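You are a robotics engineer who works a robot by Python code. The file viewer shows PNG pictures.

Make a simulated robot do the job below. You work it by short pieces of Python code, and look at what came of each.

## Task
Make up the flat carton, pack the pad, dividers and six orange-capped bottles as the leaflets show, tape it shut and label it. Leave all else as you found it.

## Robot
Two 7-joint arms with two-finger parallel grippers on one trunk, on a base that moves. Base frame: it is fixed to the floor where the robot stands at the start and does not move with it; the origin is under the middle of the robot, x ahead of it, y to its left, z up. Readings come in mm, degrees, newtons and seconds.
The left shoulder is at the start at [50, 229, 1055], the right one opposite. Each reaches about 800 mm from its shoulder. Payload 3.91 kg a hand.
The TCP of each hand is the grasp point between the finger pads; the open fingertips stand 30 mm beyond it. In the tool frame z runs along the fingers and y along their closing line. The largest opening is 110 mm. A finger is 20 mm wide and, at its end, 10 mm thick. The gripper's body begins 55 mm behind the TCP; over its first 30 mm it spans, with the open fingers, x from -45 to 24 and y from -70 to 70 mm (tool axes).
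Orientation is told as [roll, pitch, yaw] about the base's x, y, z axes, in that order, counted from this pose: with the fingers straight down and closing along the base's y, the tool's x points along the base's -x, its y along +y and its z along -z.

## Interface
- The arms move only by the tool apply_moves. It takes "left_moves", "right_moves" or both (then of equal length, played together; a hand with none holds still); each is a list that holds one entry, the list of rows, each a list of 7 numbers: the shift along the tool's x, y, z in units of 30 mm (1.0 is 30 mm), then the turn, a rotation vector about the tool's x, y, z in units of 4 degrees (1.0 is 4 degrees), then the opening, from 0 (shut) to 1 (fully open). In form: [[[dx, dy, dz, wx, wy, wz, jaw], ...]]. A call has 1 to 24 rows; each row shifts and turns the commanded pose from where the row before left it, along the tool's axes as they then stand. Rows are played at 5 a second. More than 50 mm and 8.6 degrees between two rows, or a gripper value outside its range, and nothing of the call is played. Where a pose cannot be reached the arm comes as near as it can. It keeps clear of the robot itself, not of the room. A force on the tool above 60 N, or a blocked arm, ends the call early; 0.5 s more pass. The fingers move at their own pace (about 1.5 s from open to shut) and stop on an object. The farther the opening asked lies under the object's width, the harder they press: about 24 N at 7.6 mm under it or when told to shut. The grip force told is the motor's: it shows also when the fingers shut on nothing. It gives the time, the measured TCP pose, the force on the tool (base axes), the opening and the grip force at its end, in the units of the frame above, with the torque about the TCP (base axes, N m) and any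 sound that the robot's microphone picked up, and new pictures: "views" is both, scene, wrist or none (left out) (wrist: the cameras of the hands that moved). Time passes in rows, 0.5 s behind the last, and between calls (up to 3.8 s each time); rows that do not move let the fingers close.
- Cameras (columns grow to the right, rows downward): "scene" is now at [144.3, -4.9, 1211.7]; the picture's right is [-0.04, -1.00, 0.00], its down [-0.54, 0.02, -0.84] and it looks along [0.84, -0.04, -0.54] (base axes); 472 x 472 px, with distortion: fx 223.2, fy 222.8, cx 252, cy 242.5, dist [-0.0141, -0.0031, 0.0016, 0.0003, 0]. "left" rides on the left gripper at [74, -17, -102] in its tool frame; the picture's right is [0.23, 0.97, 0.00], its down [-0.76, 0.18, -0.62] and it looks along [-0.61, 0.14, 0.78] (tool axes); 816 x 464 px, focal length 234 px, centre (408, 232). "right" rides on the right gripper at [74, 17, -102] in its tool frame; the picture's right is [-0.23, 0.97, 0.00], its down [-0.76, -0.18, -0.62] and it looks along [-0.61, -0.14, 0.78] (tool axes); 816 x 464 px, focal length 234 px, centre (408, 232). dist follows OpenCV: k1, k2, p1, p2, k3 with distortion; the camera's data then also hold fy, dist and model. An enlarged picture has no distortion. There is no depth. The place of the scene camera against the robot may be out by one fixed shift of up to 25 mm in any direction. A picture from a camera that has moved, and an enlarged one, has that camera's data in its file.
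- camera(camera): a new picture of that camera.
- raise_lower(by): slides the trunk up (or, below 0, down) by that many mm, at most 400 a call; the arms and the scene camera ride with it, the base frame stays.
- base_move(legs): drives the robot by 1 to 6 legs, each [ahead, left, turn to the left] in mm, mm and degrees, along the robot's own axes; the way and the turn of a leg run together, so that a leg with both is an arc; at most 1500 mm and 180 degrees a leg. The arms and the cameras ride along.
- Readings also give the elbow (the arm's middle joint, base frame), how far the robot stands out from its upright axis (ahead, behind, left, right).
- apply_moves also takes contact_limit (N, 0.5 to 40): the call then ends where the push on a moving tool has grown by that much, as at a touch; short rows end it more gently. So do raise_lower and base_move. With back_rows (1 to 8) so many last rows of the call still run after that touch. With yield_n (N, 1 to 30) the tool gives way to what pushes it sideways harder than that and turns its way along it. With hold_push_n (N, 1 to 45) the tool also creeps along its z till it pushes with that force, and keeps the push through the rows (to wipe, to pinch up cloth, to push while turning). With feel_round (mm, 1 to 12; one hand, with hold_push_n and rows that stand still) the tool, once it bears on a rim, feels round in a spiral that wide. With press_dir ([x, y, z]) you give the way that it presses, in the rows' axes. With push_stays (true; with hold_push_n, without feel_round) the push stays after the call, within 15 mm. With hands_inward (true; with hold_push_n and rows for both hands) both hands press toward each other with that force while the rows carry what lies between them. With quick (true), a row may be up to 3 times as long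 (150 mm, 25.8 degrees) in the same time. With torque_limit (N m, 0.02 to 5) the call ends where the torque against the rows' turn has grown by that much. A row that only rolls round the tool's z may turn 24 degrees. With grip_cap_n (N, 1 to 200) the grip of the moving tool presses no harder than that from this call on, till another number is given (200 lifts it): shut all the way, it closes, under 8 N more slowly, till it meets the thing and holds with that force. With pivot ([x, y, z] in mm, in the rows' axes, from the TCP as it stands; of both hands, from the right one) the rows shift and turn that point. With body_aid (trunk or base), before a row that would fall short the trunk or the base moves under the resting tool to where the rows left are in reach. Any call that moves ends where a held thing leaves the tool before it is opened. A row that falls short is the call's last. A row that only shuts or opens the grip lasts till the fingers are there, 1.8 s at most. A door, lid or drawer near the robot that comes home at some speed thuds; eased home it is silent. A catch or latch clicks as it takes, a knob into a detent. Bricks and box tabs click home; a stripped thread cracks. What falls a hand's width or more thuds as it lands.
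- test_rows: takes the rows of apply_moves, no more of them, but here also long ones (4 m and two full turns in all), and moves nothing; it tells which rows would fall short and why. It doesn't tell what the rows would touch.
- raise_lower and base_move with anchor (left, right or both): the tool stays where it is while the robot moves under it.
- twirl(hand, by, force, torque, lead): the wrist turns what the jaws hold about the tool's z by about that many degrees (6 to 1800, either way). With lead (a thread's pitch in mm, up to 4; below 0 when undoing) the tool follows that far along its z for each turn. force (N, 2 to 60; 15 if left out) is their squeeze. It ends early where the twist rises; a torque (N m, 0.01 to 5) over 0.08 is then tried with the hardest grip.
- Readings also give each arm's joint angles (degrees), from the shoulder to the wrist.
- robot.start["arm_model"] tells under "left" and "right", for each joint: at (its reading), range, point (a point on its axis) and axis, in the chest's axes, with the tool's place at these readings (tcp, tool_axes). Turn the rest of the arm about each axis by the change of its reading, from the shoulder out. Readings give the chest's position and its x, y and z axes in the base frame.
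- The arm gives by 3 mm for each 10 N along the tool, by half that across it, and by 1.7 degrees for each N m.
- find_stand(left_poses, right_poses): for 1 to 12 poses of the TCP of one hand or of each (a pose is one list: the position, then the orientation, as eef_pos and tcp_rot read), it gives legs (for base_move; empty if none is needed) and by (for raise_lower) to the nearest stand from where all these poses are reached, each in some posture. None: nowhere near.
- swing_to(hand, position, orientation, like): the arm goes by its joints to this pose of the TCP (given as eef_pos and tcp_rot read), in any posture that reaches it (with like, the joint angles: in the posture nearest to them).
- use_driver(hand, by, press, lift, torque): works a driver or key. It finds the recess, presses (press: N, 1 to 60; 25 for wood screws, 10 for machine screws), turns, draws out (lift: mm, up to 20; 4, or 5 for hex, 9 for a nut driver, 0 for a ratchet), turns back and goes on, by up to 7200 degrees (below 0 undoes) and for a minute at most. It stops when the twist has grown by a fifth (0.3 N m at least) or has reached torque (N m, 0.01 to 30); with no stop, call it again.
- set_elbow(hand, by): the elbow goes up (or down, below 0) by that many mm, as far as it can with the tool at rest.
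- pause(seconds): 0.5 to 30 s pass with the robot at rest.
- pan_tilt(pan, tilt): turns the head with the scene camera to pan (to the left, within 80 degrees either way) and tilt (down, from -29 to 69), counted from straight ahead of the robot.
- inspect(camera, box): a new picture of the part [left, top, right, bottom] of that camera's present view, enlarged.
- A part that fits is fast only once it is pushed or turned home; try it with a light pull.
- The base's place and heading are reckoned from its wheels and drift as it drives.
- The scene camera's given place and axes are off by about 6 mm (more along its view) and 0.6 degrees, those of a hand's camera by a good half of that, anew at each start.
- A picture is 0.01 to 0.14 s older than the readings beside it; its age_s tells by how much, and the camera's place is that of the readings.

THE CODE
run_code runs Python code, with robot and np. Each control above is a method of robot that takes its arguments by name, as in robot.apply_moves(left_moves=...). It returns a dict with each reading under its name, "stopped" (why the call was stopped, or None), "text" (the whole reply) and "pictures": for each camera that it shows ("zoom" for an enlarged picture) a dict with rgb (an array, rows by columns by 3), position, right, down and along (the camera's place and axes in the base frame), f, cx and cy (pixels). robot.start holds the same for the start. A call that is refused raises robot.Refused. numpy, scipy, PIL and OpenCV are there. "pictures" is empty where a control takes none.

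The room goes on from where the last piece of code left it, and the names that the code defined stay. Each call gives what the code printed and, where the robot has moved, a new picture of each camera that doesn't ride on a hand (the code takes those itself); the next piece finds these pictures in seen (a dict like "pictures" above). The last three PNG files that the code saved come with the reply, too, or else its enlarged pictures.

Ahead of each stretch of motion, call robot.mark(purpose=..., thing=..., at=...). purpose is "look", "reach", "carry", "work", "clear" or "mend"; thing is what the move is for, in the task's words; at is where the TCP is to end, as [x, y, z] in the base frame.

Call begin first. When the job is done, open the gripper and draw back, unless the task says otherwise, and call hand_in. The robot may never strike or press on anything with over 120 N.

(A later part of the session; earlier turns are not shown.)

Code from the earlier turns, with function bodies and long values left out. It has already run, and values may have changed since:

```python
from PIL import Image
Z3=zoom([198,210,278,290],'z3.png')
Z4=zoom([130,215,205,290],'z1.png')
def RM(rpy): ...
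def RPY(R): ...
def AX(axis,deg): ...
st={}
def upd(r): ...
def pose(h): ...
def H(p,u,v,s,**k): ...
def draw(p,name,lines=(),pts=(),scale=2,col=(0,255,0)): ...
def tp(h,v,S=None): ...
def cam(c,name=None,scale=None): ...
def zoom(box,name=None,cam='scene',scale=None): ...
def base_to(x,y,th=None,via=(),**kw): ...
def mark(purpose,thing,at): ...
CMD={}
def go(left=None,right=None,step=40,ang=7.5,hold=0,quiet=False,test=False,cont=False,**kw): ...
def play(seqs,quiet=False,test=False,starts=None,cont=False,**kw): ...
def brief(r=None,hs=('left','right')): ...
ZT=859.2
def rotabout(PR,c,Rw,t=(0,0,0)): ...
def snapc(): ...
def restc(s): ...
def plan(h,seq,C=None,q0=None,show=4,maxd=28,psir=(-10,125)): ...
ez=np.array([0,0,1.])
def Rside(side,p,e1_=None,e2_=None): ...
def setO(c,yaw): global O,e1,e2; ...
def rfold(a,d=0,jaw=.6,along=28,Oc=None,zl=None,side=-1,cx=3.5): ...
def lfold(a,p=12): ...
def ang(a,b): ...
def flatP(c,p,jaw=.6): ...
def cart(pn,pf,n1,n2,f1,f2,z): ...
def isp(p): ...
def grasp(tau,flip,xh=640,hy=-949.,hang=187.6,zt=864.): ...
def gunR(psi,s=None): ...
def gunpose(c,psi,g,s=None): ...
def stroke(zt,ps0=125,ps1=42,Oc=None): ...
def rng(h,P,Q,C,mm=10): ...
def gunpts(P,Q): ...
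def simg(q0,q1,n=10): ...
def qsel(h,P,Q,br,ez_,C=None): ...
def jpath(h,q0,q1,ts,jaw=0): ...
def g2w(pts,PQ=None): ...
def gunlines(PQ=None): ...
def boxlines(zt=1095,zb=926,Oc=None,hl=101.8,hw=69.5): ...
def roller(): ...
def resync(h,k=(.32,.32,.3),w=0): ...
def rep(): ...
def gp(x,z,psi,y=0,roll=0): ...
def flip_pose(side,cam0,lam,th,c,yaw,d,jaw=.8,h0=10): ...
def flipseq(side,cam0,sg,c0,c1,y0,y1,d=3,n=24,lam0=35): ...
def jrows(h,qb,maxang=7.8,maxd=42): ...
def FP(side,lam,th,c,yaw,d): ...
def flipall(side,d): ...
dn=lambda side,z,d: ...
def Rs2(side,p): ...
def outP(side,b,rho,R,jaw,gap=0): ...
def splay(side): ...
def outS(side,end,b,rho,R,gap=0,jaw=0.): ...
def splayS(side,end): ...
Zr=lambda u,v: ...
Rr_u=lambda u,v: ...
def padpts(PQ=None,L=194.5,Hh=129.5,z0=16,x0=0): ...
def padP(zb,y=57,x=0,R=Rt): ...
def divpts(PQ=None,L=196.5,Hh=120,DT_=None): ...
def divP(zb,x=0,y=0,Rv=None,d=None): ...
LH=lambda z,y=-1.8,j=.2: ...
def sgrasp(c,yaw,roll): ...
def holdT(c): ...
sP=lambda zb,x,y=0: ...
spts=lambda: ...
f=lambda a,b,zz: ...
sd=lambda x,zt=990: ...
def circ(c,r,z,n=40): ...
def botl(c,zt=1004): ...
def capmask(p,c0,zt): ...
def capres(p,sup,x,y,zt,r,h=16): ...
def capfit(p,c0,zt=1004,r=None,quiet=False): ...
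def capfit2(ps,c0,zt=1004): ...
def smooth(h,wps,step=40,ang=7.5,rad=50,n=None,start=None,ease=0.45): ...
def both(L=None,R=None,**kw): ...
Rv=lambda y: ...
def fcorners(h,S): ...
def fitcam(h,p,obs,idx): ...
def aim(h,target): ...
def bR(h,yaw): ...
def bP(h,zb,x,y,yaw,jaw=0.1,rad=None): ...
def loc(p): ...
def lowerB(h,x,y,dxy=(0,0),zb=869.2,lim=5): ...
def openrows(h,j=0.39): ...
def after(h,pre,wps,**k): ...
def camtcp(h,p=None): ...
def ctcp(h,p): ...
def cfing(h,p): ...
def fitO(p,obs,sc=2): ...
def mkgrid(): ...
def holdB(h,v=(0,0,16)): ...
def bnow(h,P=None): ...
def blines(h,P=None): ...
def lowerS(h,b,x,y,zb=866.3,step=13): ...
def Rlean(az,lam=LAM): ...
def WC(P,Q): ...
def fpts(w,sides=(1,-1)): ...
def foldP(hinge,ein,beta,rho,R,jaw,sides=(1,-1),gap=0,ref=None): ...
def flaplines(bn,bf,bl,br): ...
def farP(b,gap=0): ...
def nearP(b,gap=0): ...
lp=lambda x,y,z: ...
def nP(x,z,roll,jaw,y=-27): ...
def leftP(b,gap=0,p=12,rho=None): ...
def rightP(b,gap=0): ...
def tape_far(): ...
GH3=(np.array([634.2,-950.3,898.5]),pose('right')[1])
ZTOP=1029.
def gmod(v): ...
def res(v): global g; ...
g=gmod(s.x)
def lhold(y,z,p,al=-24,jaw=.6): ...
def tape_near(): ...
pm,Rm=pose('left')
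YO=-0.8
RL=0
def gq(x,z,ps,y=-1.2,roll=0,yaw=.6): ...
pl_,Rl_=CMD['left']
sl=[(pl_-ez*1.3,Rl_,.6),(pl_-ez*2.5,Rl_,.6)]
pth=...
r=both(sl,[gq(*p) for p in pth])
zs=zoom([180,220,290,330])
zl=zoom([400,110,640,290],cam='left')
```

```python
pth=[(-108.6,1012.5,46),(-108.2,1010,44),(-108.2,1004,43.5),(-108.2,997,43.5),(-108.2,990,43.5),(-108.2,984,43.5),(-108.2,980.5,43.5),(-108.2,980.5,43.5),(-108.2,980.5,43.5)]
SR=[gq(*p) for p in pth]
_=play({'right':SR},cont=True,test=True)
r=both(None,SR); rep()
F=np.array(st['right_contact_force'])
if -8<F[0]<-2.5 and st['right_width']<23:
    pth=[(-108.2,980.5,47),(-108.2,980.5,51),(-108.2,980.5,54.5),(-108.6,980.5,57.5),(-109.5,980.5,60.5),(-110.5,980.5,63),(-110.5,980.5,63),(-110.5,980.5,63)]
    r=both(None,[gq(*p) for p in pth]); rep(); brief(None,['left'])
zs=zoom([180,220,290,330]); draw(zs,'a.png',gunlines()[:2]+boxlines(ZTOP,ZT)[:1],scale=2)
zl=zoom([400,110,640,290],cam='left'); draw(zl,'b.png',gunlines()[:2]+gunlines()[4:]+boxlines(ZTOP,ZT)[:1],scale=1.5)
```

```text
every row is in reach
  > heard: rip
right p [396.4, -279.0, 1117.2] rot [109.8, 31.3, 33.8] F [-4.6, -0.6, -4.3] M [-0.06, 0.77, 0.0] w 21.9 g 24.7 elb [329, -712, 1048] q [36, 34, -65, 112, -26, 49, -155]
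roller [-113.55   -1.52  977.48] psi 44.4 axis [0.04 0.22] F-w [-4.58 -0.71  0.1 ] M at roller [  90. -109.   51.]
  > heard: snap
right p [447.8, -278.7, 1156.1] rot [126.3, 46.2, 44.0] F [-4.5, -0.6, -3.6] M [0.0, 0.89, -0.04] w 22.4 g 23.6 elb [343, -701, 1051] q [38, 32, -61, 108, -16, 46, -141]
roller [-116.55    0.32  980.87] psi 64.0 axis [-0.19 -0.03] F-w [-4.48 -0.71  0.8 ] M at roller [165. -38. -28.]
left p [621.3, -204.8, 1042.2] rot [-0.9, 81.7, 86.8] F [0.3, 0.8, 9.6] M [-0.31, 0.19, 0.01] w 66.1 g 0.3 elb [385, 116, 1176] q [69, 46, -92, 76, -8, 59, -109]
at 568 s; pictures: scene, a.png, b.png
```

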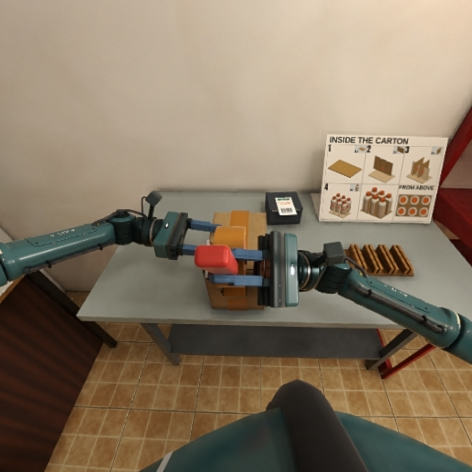

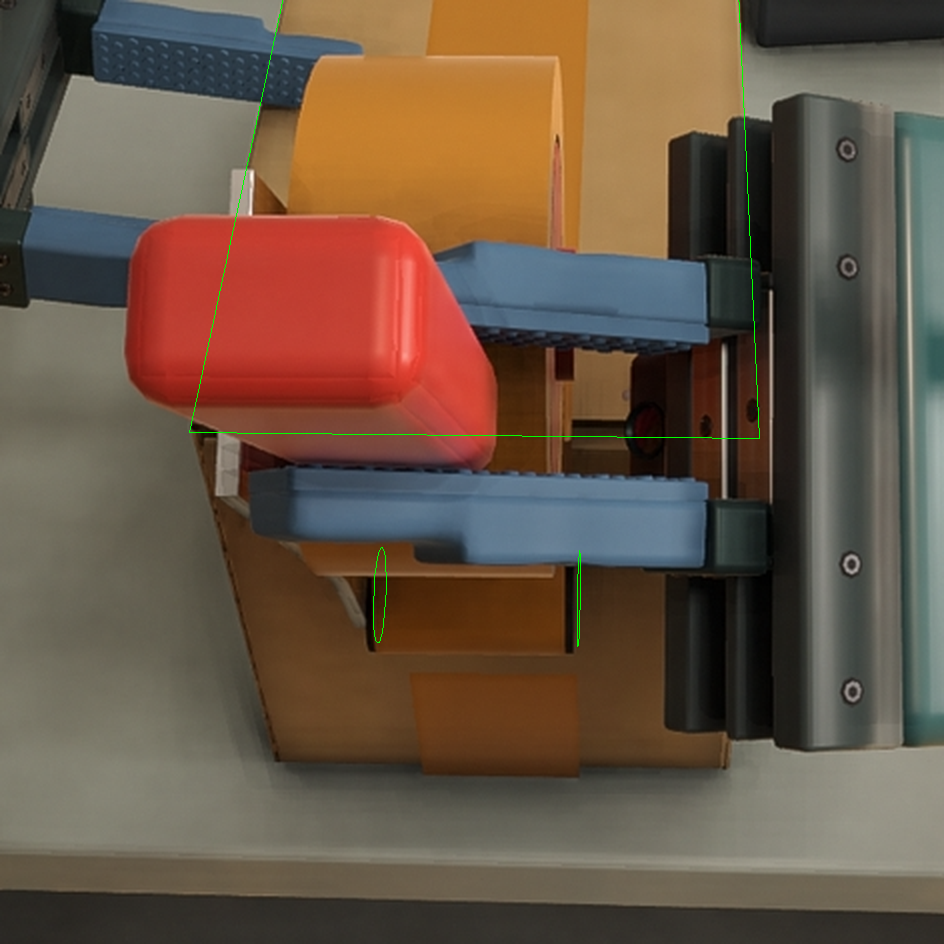

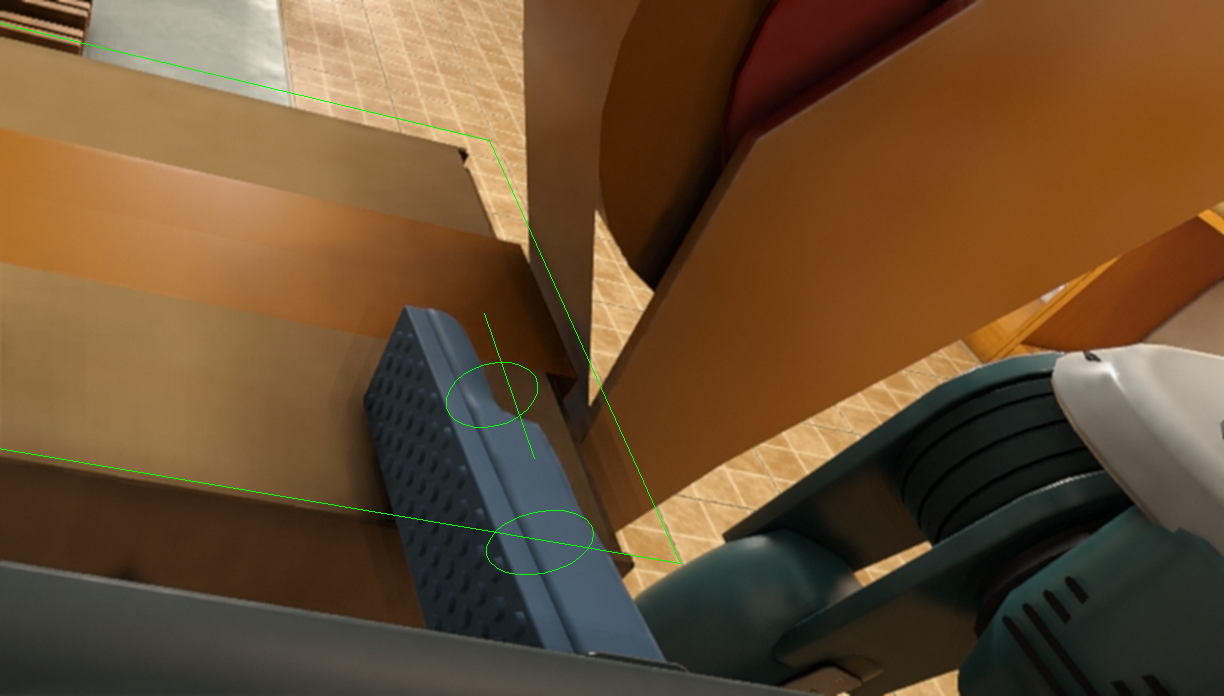

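```python
mark('clear','tape gun',gp(-130,1090,75,-120)[0])
SR=smooth('right',[gq(-130,984,64)+(10,),gq(-135,1060,68,-25)+(35,),gq(-60,1110,84,-150)],step=32)
pl_,Rl_=CMD['left']
SL=[(pl_,Rl_,.6)]*2+smooth('left',[(pl_+[0,6,35],Rside(1,14),.55,15),(pl_+[0,50,75],Rside(1,25),.4)],step=22)
m,path=plan('right',SR,q0=st['right_joint angles'],show=3)
r=both(SL,SR)
zs=zoom([180,195,300,315],'a.png')
import os,glob
fs=sorted(glob.glob('*.png'),key=os.path.getmtime); print(len(fs),os.getcwd(),fs[:60])
```

```text
0 [ 439. -281. 1159.] q [  36   32  -60  110  -18   46 -138] m 33 elb [ 334. -702. 1045.] wr [ 489. -447. 1082.]
3 [ 446. -308. 1235.] q [  40   36  -53  118  -15   40 -125] m 26 elb [ 344. -723. 1070.] wr [ 491. -474. 1153.]
6 [ 501. -367. 1269.] q [  44   42  -47  112   -7   46 -116] m 32 elb [ 344. -749. 1098.] wr [ 535. -532. 1183.]
9 [ 556. -423. 1296.] q [  50   46  -46  102   -1   53 -107] m 42 elb [ 349. -765. 1126.] wr [ 579. -589. 1206.]
10 [ 565. -432. 1301.] q [  51   46  -46  100    0   54 -105] m 44 elb [ 350. -767. 1130.] wr [ 586. -598. 1209.]
min margin 26 
left p [620.9, -152.8, 1111.9] rot [0.4, 64.7, 89.1] F [0.0, -0.3, 0.0] M [0.0, -0.01, 0.02] w 43.8 g 0.0 elb [360, 150, 1249] q [88, 56, -99, 86, -23, 59, -88]
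right p [564.0, -432.3, 1300.4] rot [152.8, 57.3, 65.2] F [0.3, 0.5, -4.8] M [0.01, 0.18, 0.04] w 21.5 g 23.8 elb [349, -773, 1144] q [54, 48, -50, 101, 4, 53, -109]
14 /workdir/runs/start0 ['z.png', 's1.png', 'z2.png', 'z3.png', 'z1.png', 's.png', 'r.png', 'l.png', 'r0.png', 's0.png', 'l0.png', 'c.png', 'b.png', 'a.png']
at 570 s; pictures: scene, a.png
```

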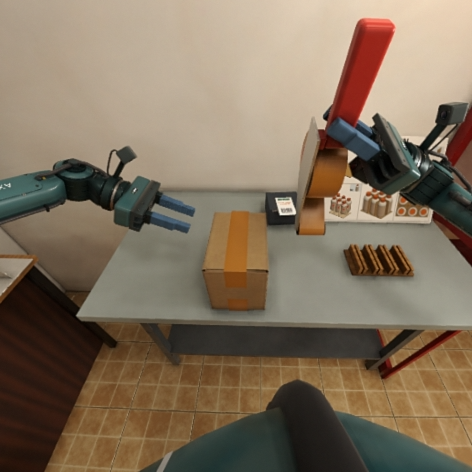

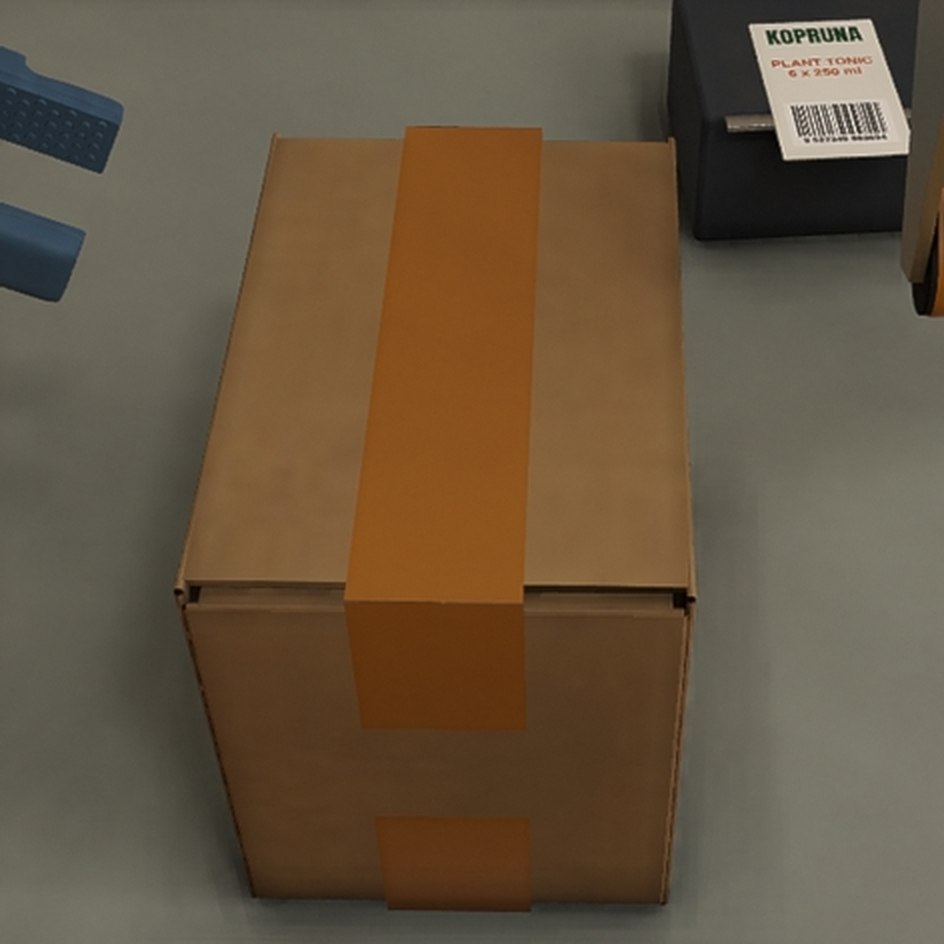

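```python
pics={k:v for k,v in globals().items() if isinstance(v,dict) and 'rgb' in v}
for k,v in pics.items(): print(k,v.get('cam'),round(v['f']),v.get('S',{}).get('time_s'),end=' | ')
print(); print(sorted(os.listdir('.'))[:40], os.listdir('..'))
old=[k for k,v in pics.items() if (v.get('S',{}).get('time_s') or 0)<60]
ims=[np.array(Image.fromarray(pics[k]['rgb']).resize((300,300))) for k in old[:16]]
ims+=[np.zeros((300,300,3),np.uint8)]*(16-len(ims)); print(old)
Image.fromarray(np.concatenate([np.concatenate(ims[i*4:i*4+4],1) for i in range(4)],0)).save('a.png')
```

```text
S0 scene 223 None | z scene 579 523.5 | S1 scene 223 None | S2 scene 223 None | Z1 scene 1298 None | Z2 scene 1309 None | Z3 scene 1312 None | Z4 scene 1391 None | Z5 scene 862 None | Z6 scene 641 None | L1 left 234 None | Z None 638 None | S3 scene 223 None | S4 scene 223 None | L2 left 234 None | R2 right 234 None | ZL1 left 504 None | ZR1 right 482 None | ZR2 right 516 None | ZS1 scene 1180 None | ZS2 scene 1033 None | ZL2 left 834 None | zc scene 1147 527.3 | p right 1085 406.3 | a left 1085 406.3 | Zf scene 834 None | Zg left 615 None | Zh right 636 None | ZS3 scene 861 None | ZS4 scene 796 None | ZL3 left 504 None | L3 left 234 25.3 | S5 scene 223 29.3 | S6 scene 223 39.4 | L4 left 234 39.4 | S7 scene 223 44.8 | Zc left 493 71.5 | Zc2 scene 1274 44.8 | S8 scene 223 51.4 | L5 left 234 51.4 | R5 right 234 51.4 | Za scene 1313 108.0 | S9 scene 223 191.0 | L6 left 234 63.1 | Zb scene 581 191.0 | l1 left 234 546.4 | r1 right 234 548.1 | zl left 603 567.6 | zr right 387 491.7 | pr right 234 503.1 | R6 right 452 108.0 | R7 right 234 188.2 | Zw scene 656 112.1 | L7 left 234 185.3 | Zl scene 1116 167.5 | l left 234 332.8 | z1 right 638 500.7 | z2 left 638 503.1 | rr right 234 355.8 | z3 scene 2102 546.4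 | pl left 234 519.0 | za right 472 523.5 | zb right 472 527.3 | zg scene 703 234.7 | rr2 right 234 286.2 | zs scene 874 570.3 | ga right 472 289.7 | zl_ scene 621 325.4 | z5 scene 3102 366.7 | zA scene 978 407.7 | zD scene 805 402.0 | zC scene 2091 452.5 | zE scene 1744 474.6 | zf scene 577 491.7 | s1 scene 470 546.4 | z4 left 986 546.4 | 
['.link', '.mark', '.new', '.shown', 'a.png', 'b.png', 'c.png', 'l.png', 'l0.png', 'now.json', 'pics', 'printed.txt', 'r.png', 'r0.png', 's.png', 's0.png', 's1.png', 'z.png', 'z1.png', 'z2.png', 'z3.png'] ['start0']
['S0', 'S1', 'S2', 'Z1', 'Z2', 'Z3', 'Z4', 'Z5', 'Z6', 'L1', 'Z', 'S3', 'S4', 'L2', 'R2', 'ZL1', 'ZR1', 'ZR2', 'ZS1', 'ZS2', 'ZL2', 'Zf', 'Zg', 'Zh', 'ZS3', 'ZS4', 'ZL3', 'L3', 'S5', 'S6', 'L4', 'S7', 'Zc2', 'S8', 'L5', 'R5']
at 570 s; pictures: a.png
```

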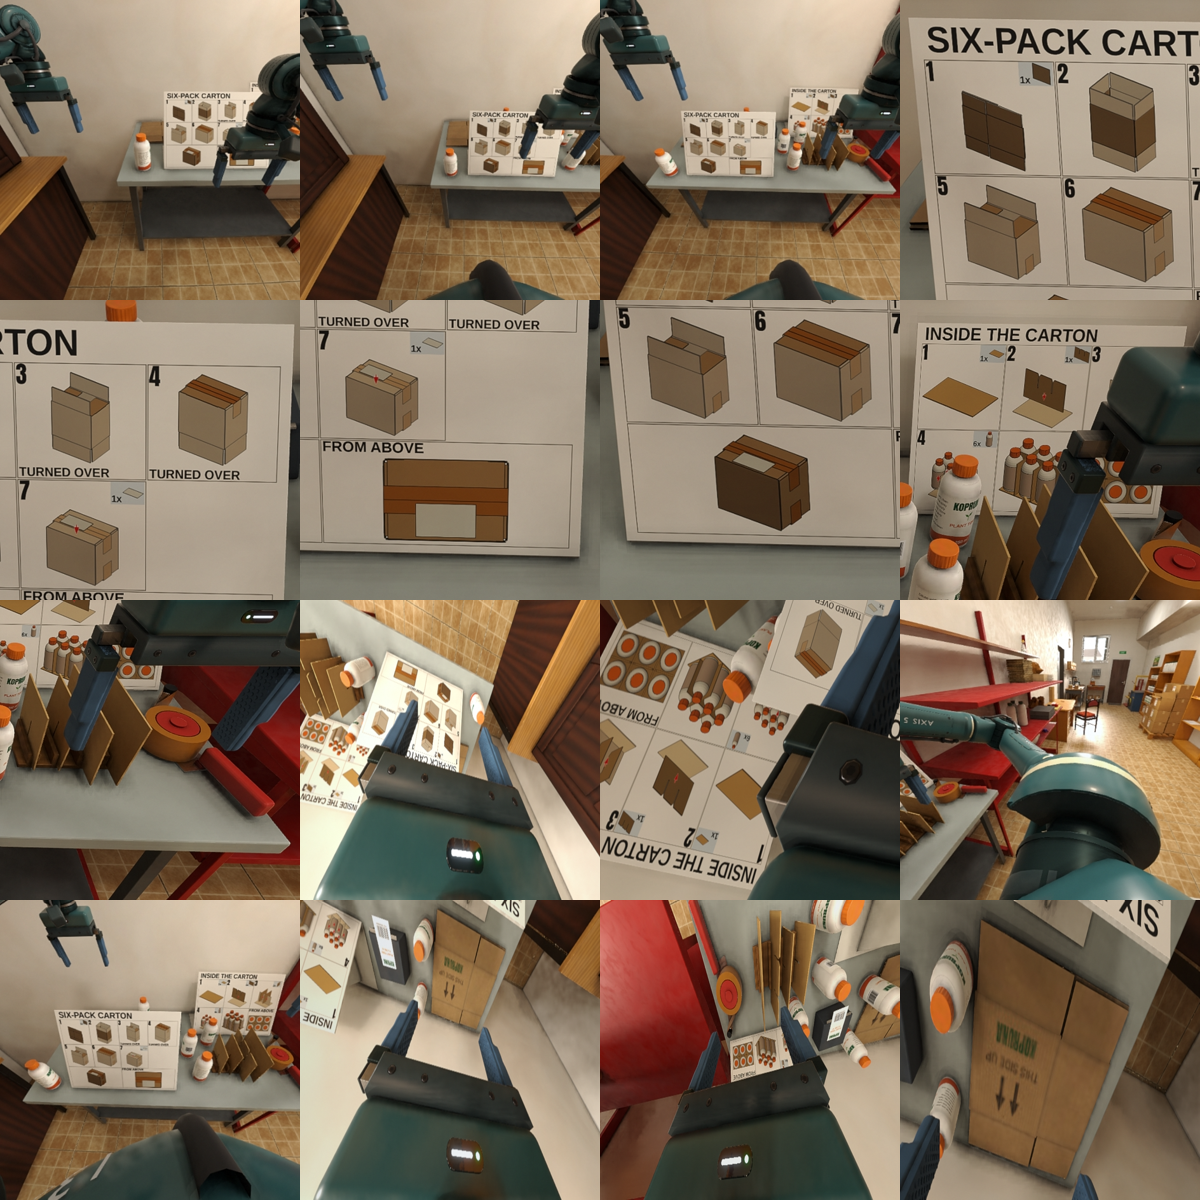

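```python
Image.fromarray(Z3['rgb']).resize((1180,1180),Image.LANCZOS).save('a.png')
Image.fromarray(Z4['rgb']).resize((944,944),Image.LANCZOS).save('b.png')
zlab=zoom([260,183,310,233],'c.png')
```

```text
at 570 s; pictures: a.png, b.png, c.png
```

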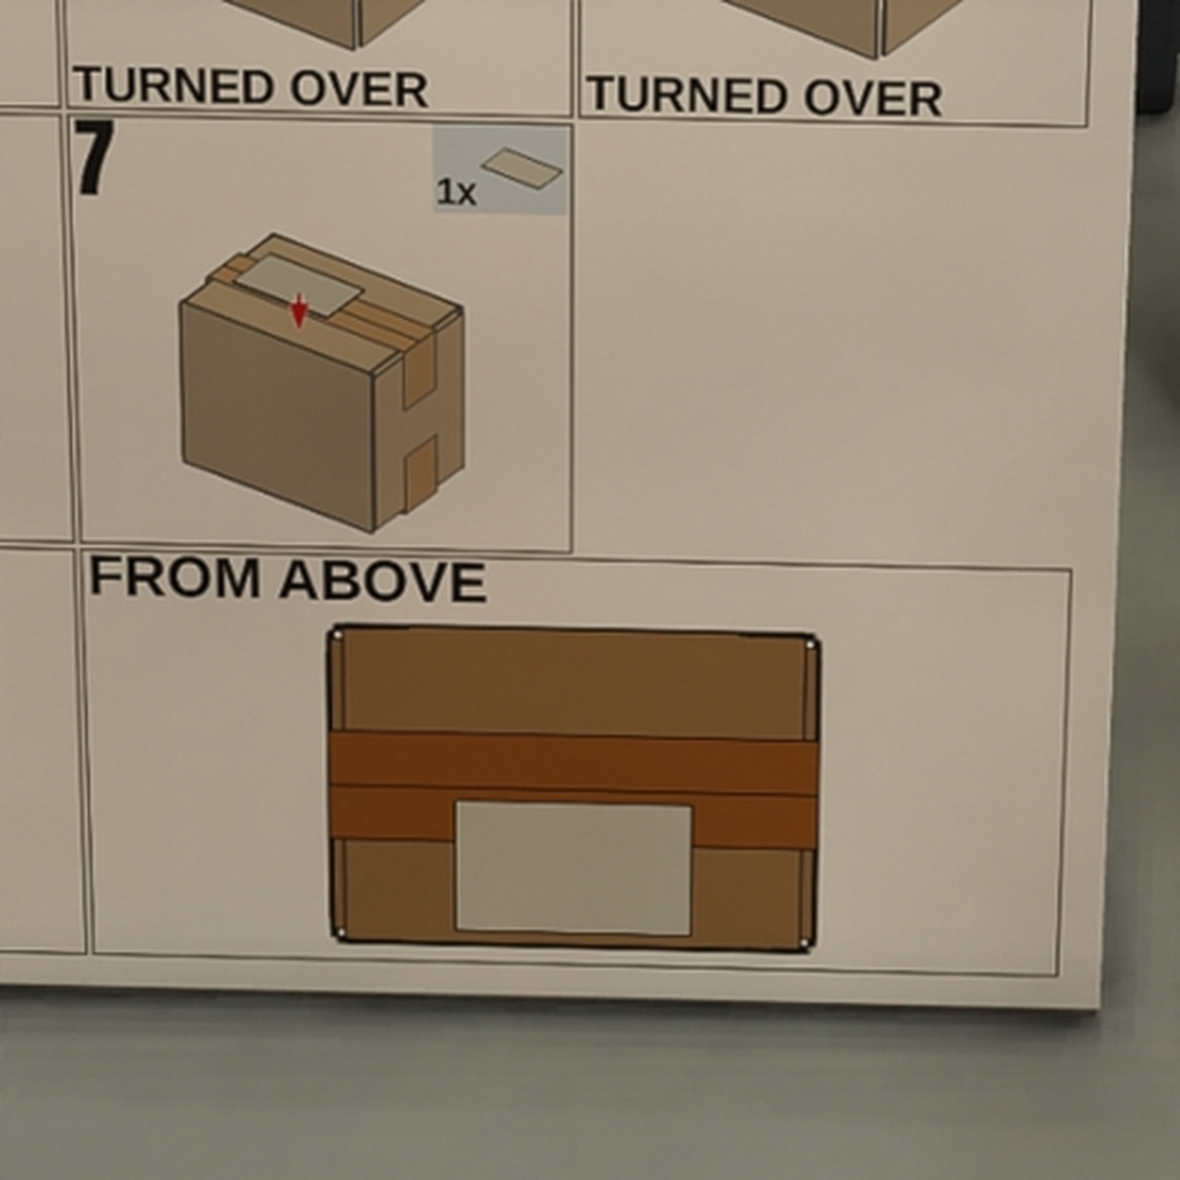

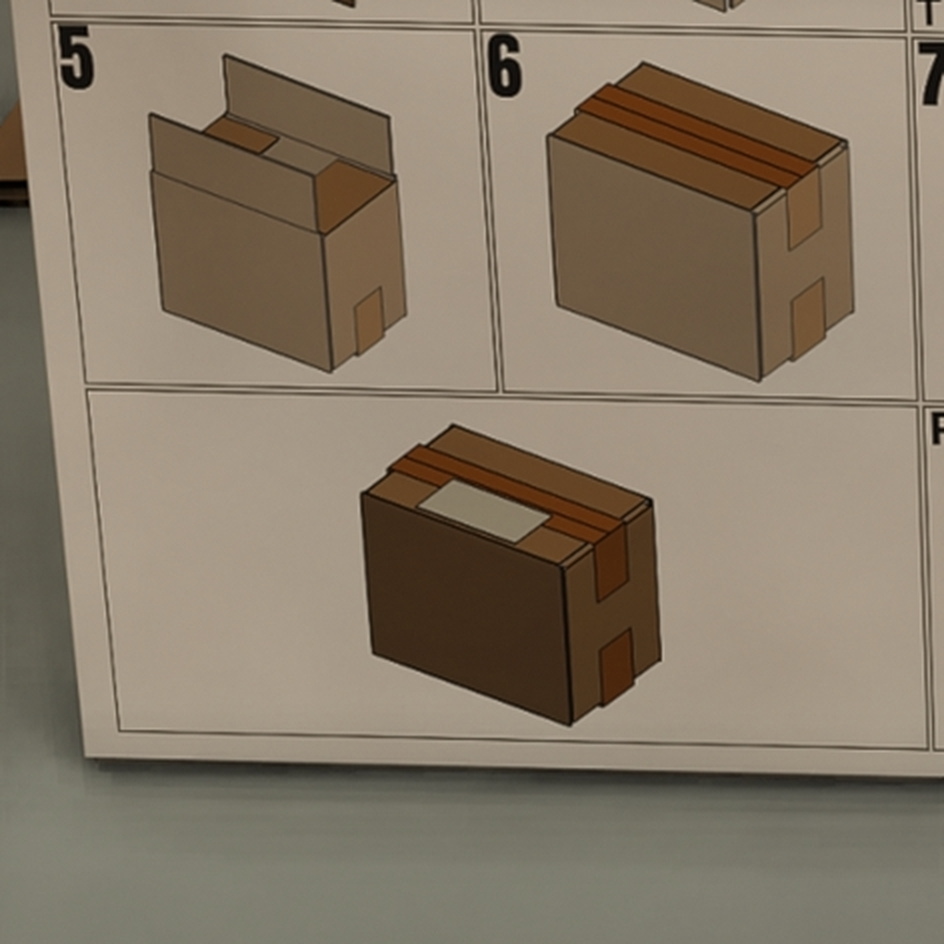

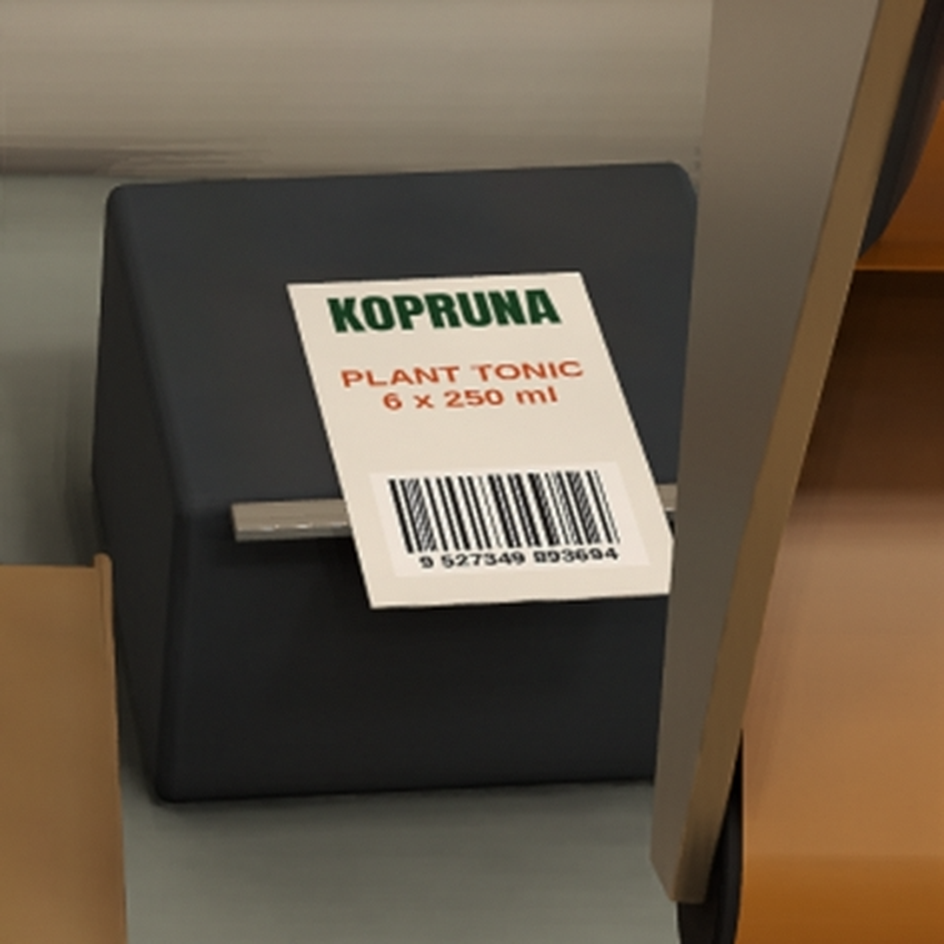

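```python
Cf=np.array([270,-403,1258.]); Cn=np.array(st['chest position']); sh=Cn-Cf
P1=np.array([610,-700,1162.])+sh; R1=RM([0,-7,30])
q1,m1=qsel('right',P1,R1,1,1265); print(q1,m1)
simg(st['right_joint angles'],q1,10)
JP=jrows('right',q1); print(len(JP)); _=play({'right':JP},cont=True,test=True)
```

```text
[ 94.64  77.8  -74.56 129.37 100.96 -98.22  22.68] 14.632439064989882
0.0 [ 563. -432. 1301.] z [-10.  87.  48.] low [ 577. -446. 1098.] maxx [ 665. -394. 1233.] miny [ 583. -597. 1210.] maxy [ 556. -391. 1221.] elb [ 349. -774. 1141.]
0.1 [ 598. -438. 1329.] z [13. 85. 51.] low [ 535. -444. 1136.] maxx [ 669. -401. 1230.] miny [ 573. -600. 1233.] maxy [ 530. -391. 1152.] elb [ 347. -784. 1159.]
0.2 [ 630. -449. 1343.] z [36. 81. 47.] low [ 497. -439. 1189.] maxx [ 695. -433. 1426.] miny [ 562. -602. 1254.] maxy [ 504. -387. 1191.] elb [ 343. -794. 1178.]
0.3 [ 656. -463. 1340.] z [56. 75. 35.] low [ 589. -453. 1217.] maxx [ 749. -457. 1393.] miny [ 550. -606. 1273.] maxy [ 485. -384. 1256.] elb [ 337. -804. 1195.]
0.4 [ 672. -480. 1324.] z [71. 68. 18.] low [ 602. -463. 1225.] maxx [ 778. -485. 1336.] miny [ 665. -620. 1320.] maxy [ 489. -384. 1320.] elb [ 329. -812. 1211.]
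0.5 [ 674. -499. 1296.] z [80. 59. -5.] low [ 633. -542. 1225.] maxx [ 782. -517. 1286.] miny [ 650. -637. 1281.] maxy [ 516. -391. 1372.] elb [ 319. -821. 1226.]
0.6 [ 660. -520. 1261.] z [ 81.  50. -30.] low [ 741. -541. 1193.] maxx [ 753. -549. 1210.] miny [ 612. -651. 1246.] maxy [ 559. -406. 1400.] elb [ 308. -828. 1239.]
0.7 [ 629. -543. 1225.] z [ 73.  41. -55.] low [ 676. -568. 1132.] maxx [ 692. -579. 1143.] miny [ 556. -662. 1222.] maxy [ 567. -424. 1283.] elb [ 295. -835. 1250.]
0.8 [ 583. -567. 1194.] z [ 58.  30. -76.] low [ 590. -593. 1090.] maxx [ 647. -478. 1356.] miny [ 490. -670. 1215.] maxy [ 569. -443. 1269.] elb [ 281. -841. 1259.]
0.9 [ 524. -592. 1172.] z [ 36.  19. -91.] low [ 506. -635. 1073.] maxx [ 653. -523. 1302.] miny [ 511. -682. 1280.] maxy [ 561. -470. 1242.] elb [ 266. -846. 1267.]
1.0 [ 459. -619. 1164.] z [ 11.   6. -99.] low [ 404. -662. 1078.] maxx [ 635. -560. 1252.] miny [ 460. -699. 1280.] maxy [ 502. -501. 1186.] elb [ 250. -851. 1272.]
31
every row is in reach
at 570 s; pictures: scene
```

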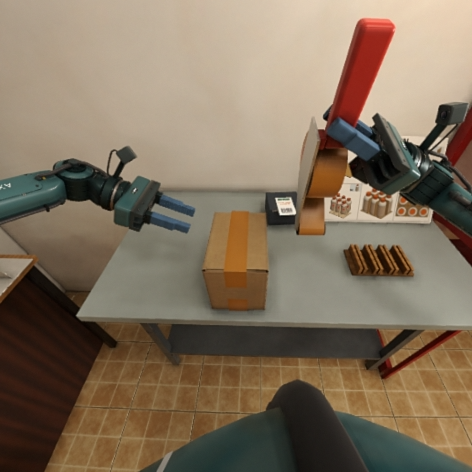

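```python
mark('carry','tape gun',GH3[0])
r=play({'right':JP},cont=True)
if st['right_joint angles'][5]<-60:
    sc=snapc(); r=base_to(270,-402,0); restc(sc)
    zs=zoom([130,200,290,380]); draw(zs,'a.png',boxlines(ZTOP,ZT),scale=2)
    zq=zoom([320,240,472,360],'b.png')
    draw(zq,'b.png',gunlines(g),scale=2)
```

```text
right p [459.1, -618.8, 1164.1] rot [0.2, -5.9, 30.0] F [-0.2, -0.2, -4.6] M [-0.22, 0.17, -0.02] w 21.5 g 24.1 elb [261, -849, 1253] q [81, 76, -59, 129, 100, -103, 24]
left p [770.7, -231.0, 1111.5] rot [0.4, 64.8, 89.3] F [-0.2, 0.0, -0.1] M [-0.01, 0.02, 0.0] w 43.8 g 0.1 elb [510, 73, 1247] q [88, 56, -99, 86, -23, 59, -88]
right p [611.0, -694.8, 1164.2] rot [0.0, -6.7, 30.4] F [-0.2, -0.6, -4.3] M [-0.21, 0.17, -0.02] w 21.5 g 24.4 elb [412, -928, 1256] q [81, 76, -59, 129, 100, -102, 24]
base [267.0, -401.3, -0.1] chest [269.4, -400.4, 1260.1]
at 579 s; pictures: scene, a.png, b.png
```

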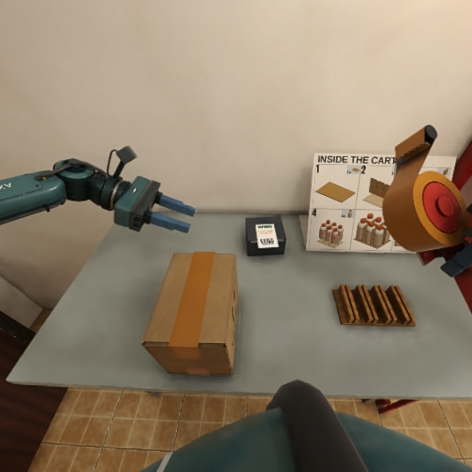

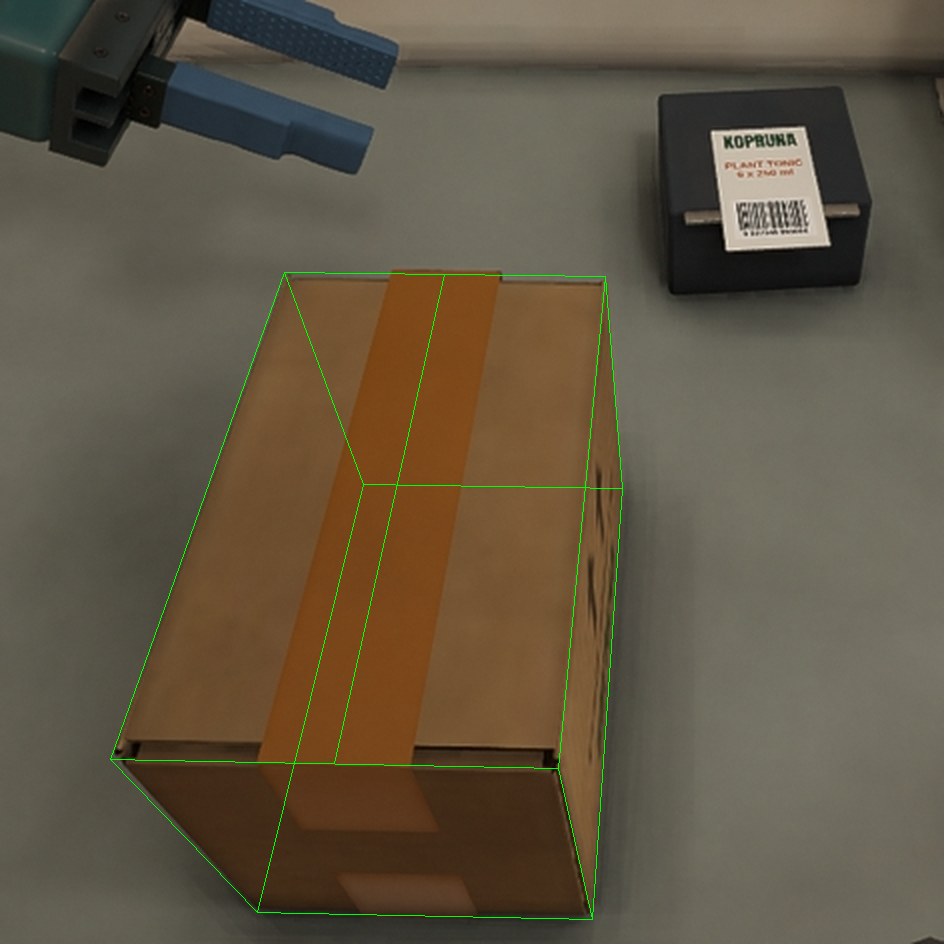

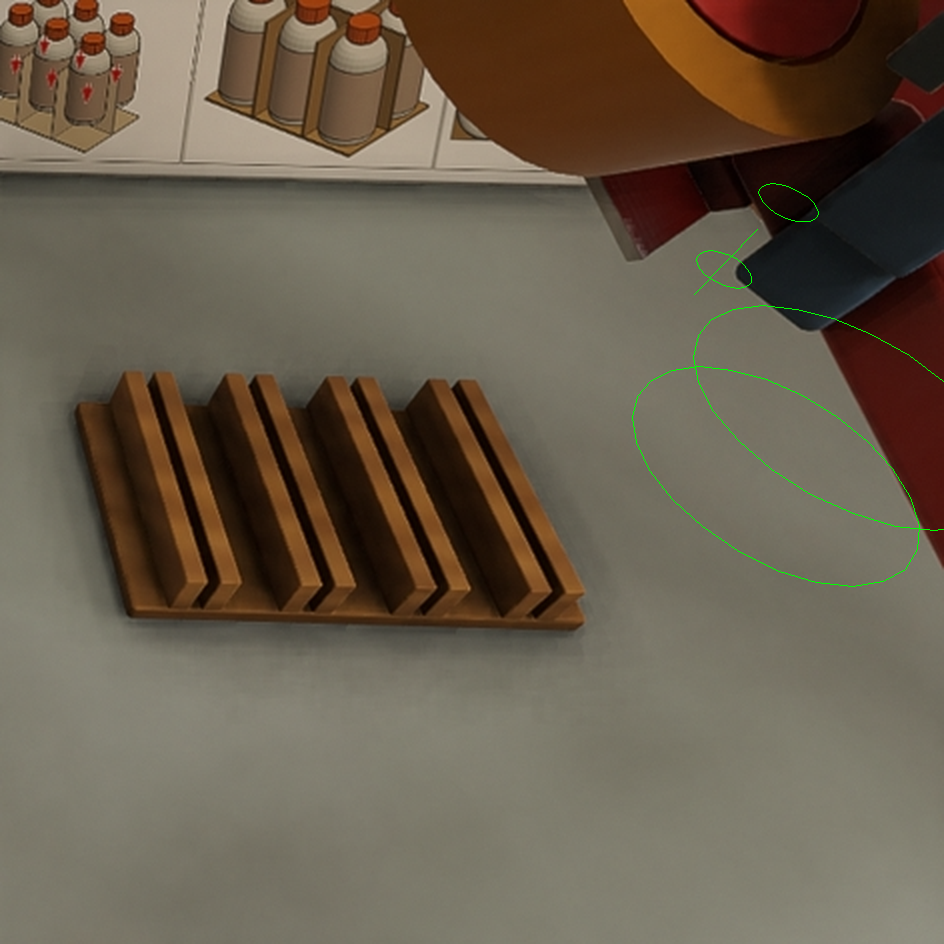

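```python
CMD['right']=pose('right')
GT=(g[0]+[0,-.5,0],g[1]); print(GT[0],RPY(GT[1]))
SR=smooth('right',[([615,-860,1135],RM([0,3,16]),0),([632,-940,1045],RM([0,16,8]),0),(GT[0]+ez*45,GT[1],0,25),(GT[0]+ez*14,GT[1],0)],step=38,ease=.4)
r=both(None,SR)
zq=zoom([400,235,472,325]); draw(zq,'b.png',gunlines(),scale=2)
zb=zoom([240,40,640,270],cam='right'); draw(zb,'a.png',[g2w([[656,-945.3,904],[530,-962.4,904]])]+gunlines(),scale=1.5)
```

```text
[ 633.83 -949.35  899.99] [-0.1  29.61  7.91]
right p [632.2, -950.4, 913.1] rot [0.1, 29.5, 7.8] F [1.0, -0.9, -4.2] M [-0.12, 0.28, 0.03] w 21.5 g 23.8 elb [444, -904, 1184] q [57, 65, -76, 63, 80, -99, -10]
at 582 s; pictures: scene, b.png, a.png
```

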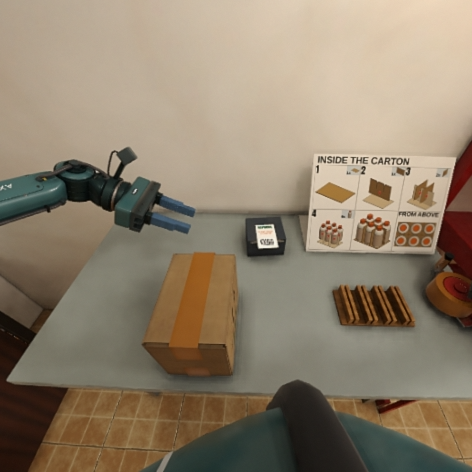

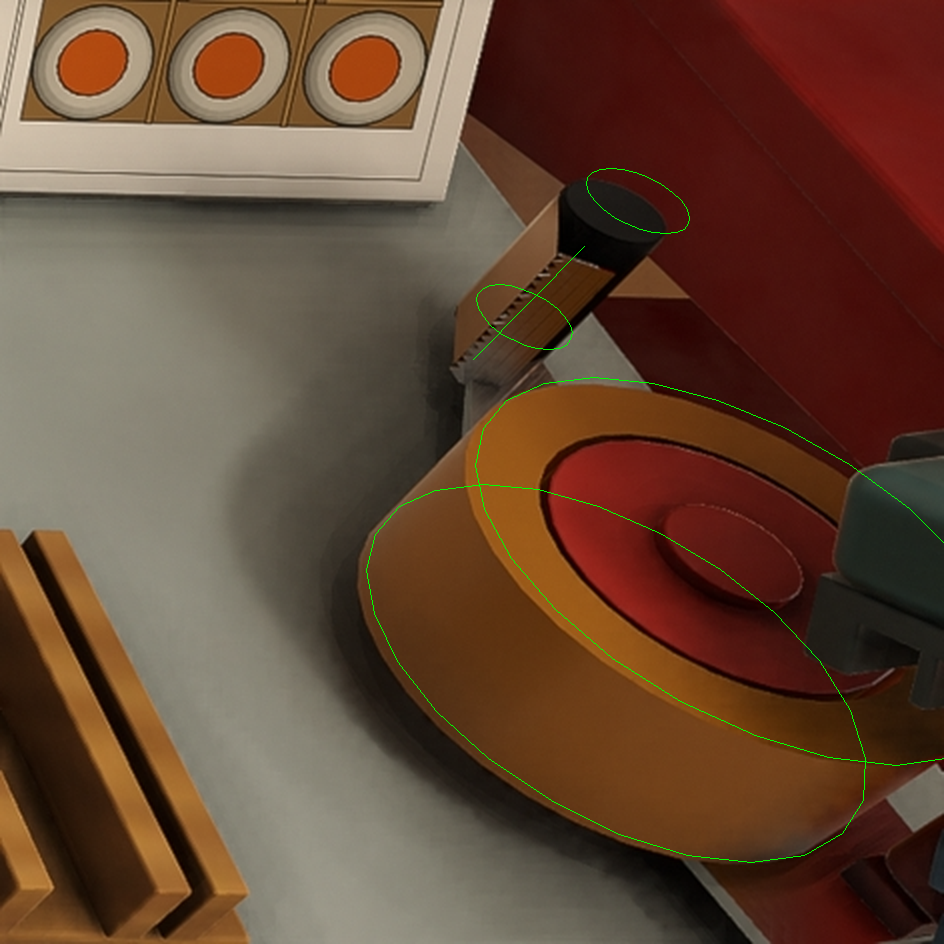

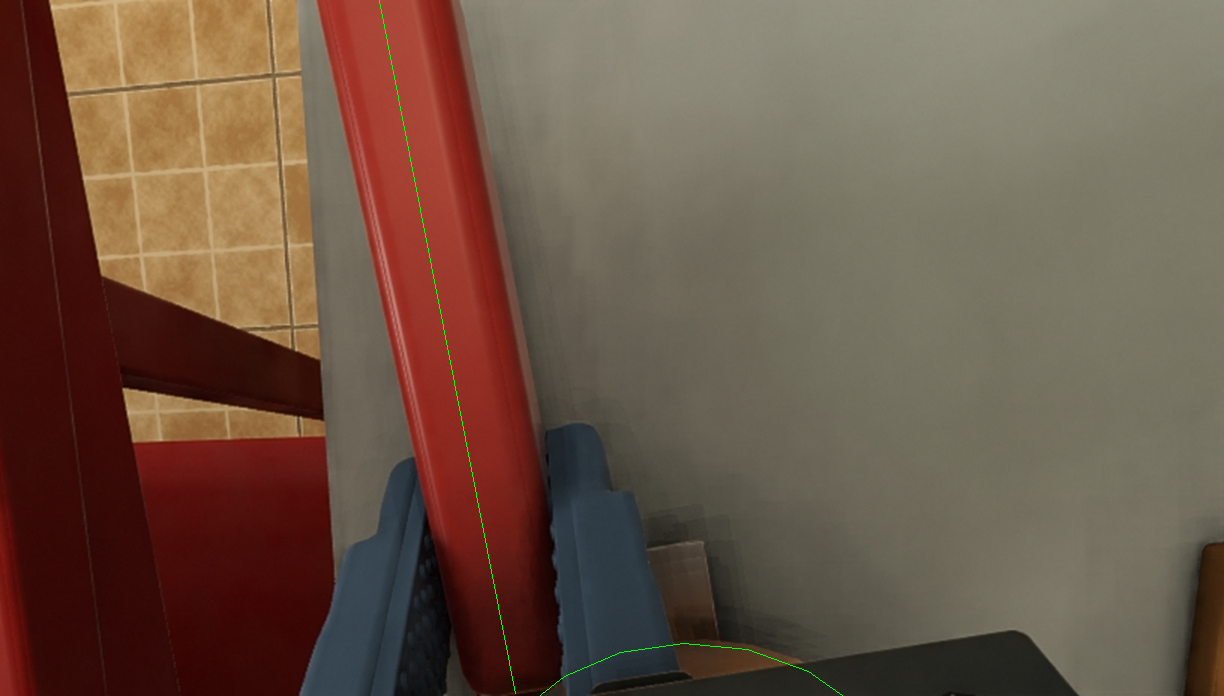

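```python
r=go(right=[(GT[0]+ez*4,GT[1],0),(GT[0]-ez*3,GT[1],0)],step=4,cont=True,contact_limit=4)
zlab2=zoom([240,210,292,262],'a.png')
pl=cam('left','b.png')
```

```text
STOPPED: stopped in row 5 (right hand): the force on the tool changed by as much as was asked; the commanded pose now l
right p [632.7, -949.7, 899.0] rot [0.0, 29.3, 7.8] F [-0.4, 0.7, -2.6] M [-0.13, 0.15, 0.01] w 21.5 g 24.2 elb [451, -901, 1181] q [56, 64, -76, 61, 80, -97, -11]
at 584 s; pictures: scene, a.png, b.png
```

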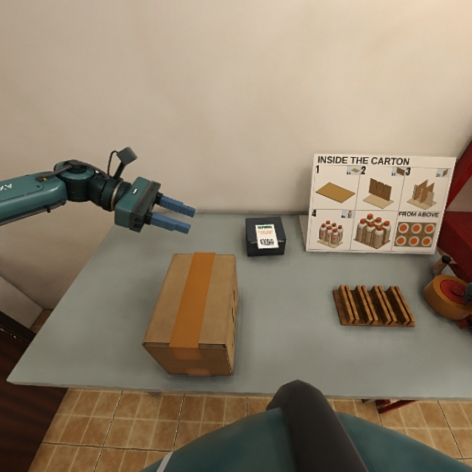

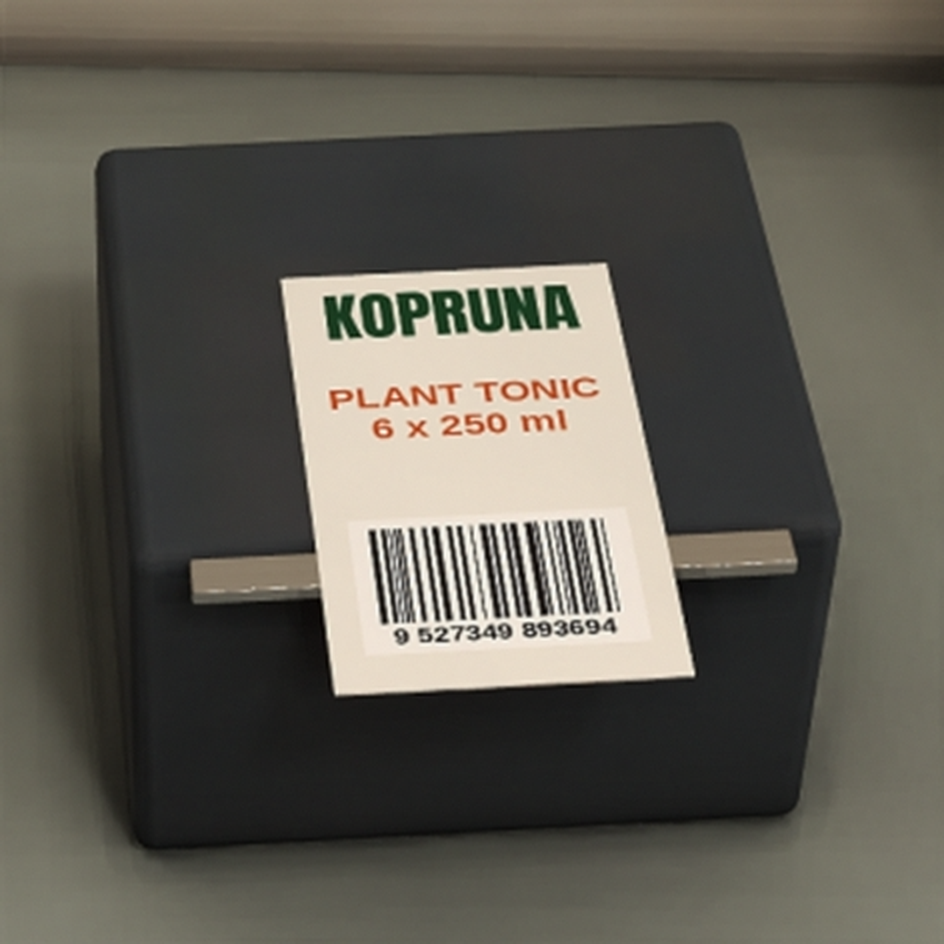

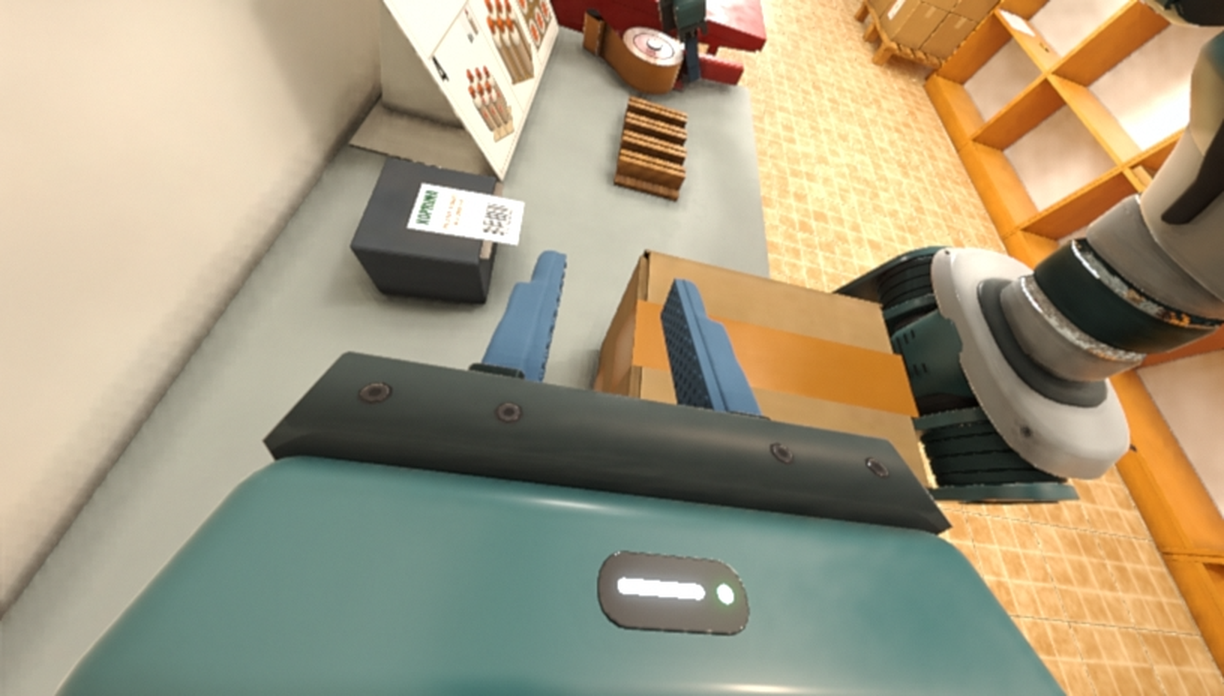

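```python
zll=zoom([260,110,370,185],'a.png',cam='left'); 
pl2=zoom([360,150,470,280],'b.png',cam='left')
```

```text
at 584 s; pictures: a.png, b.png
```

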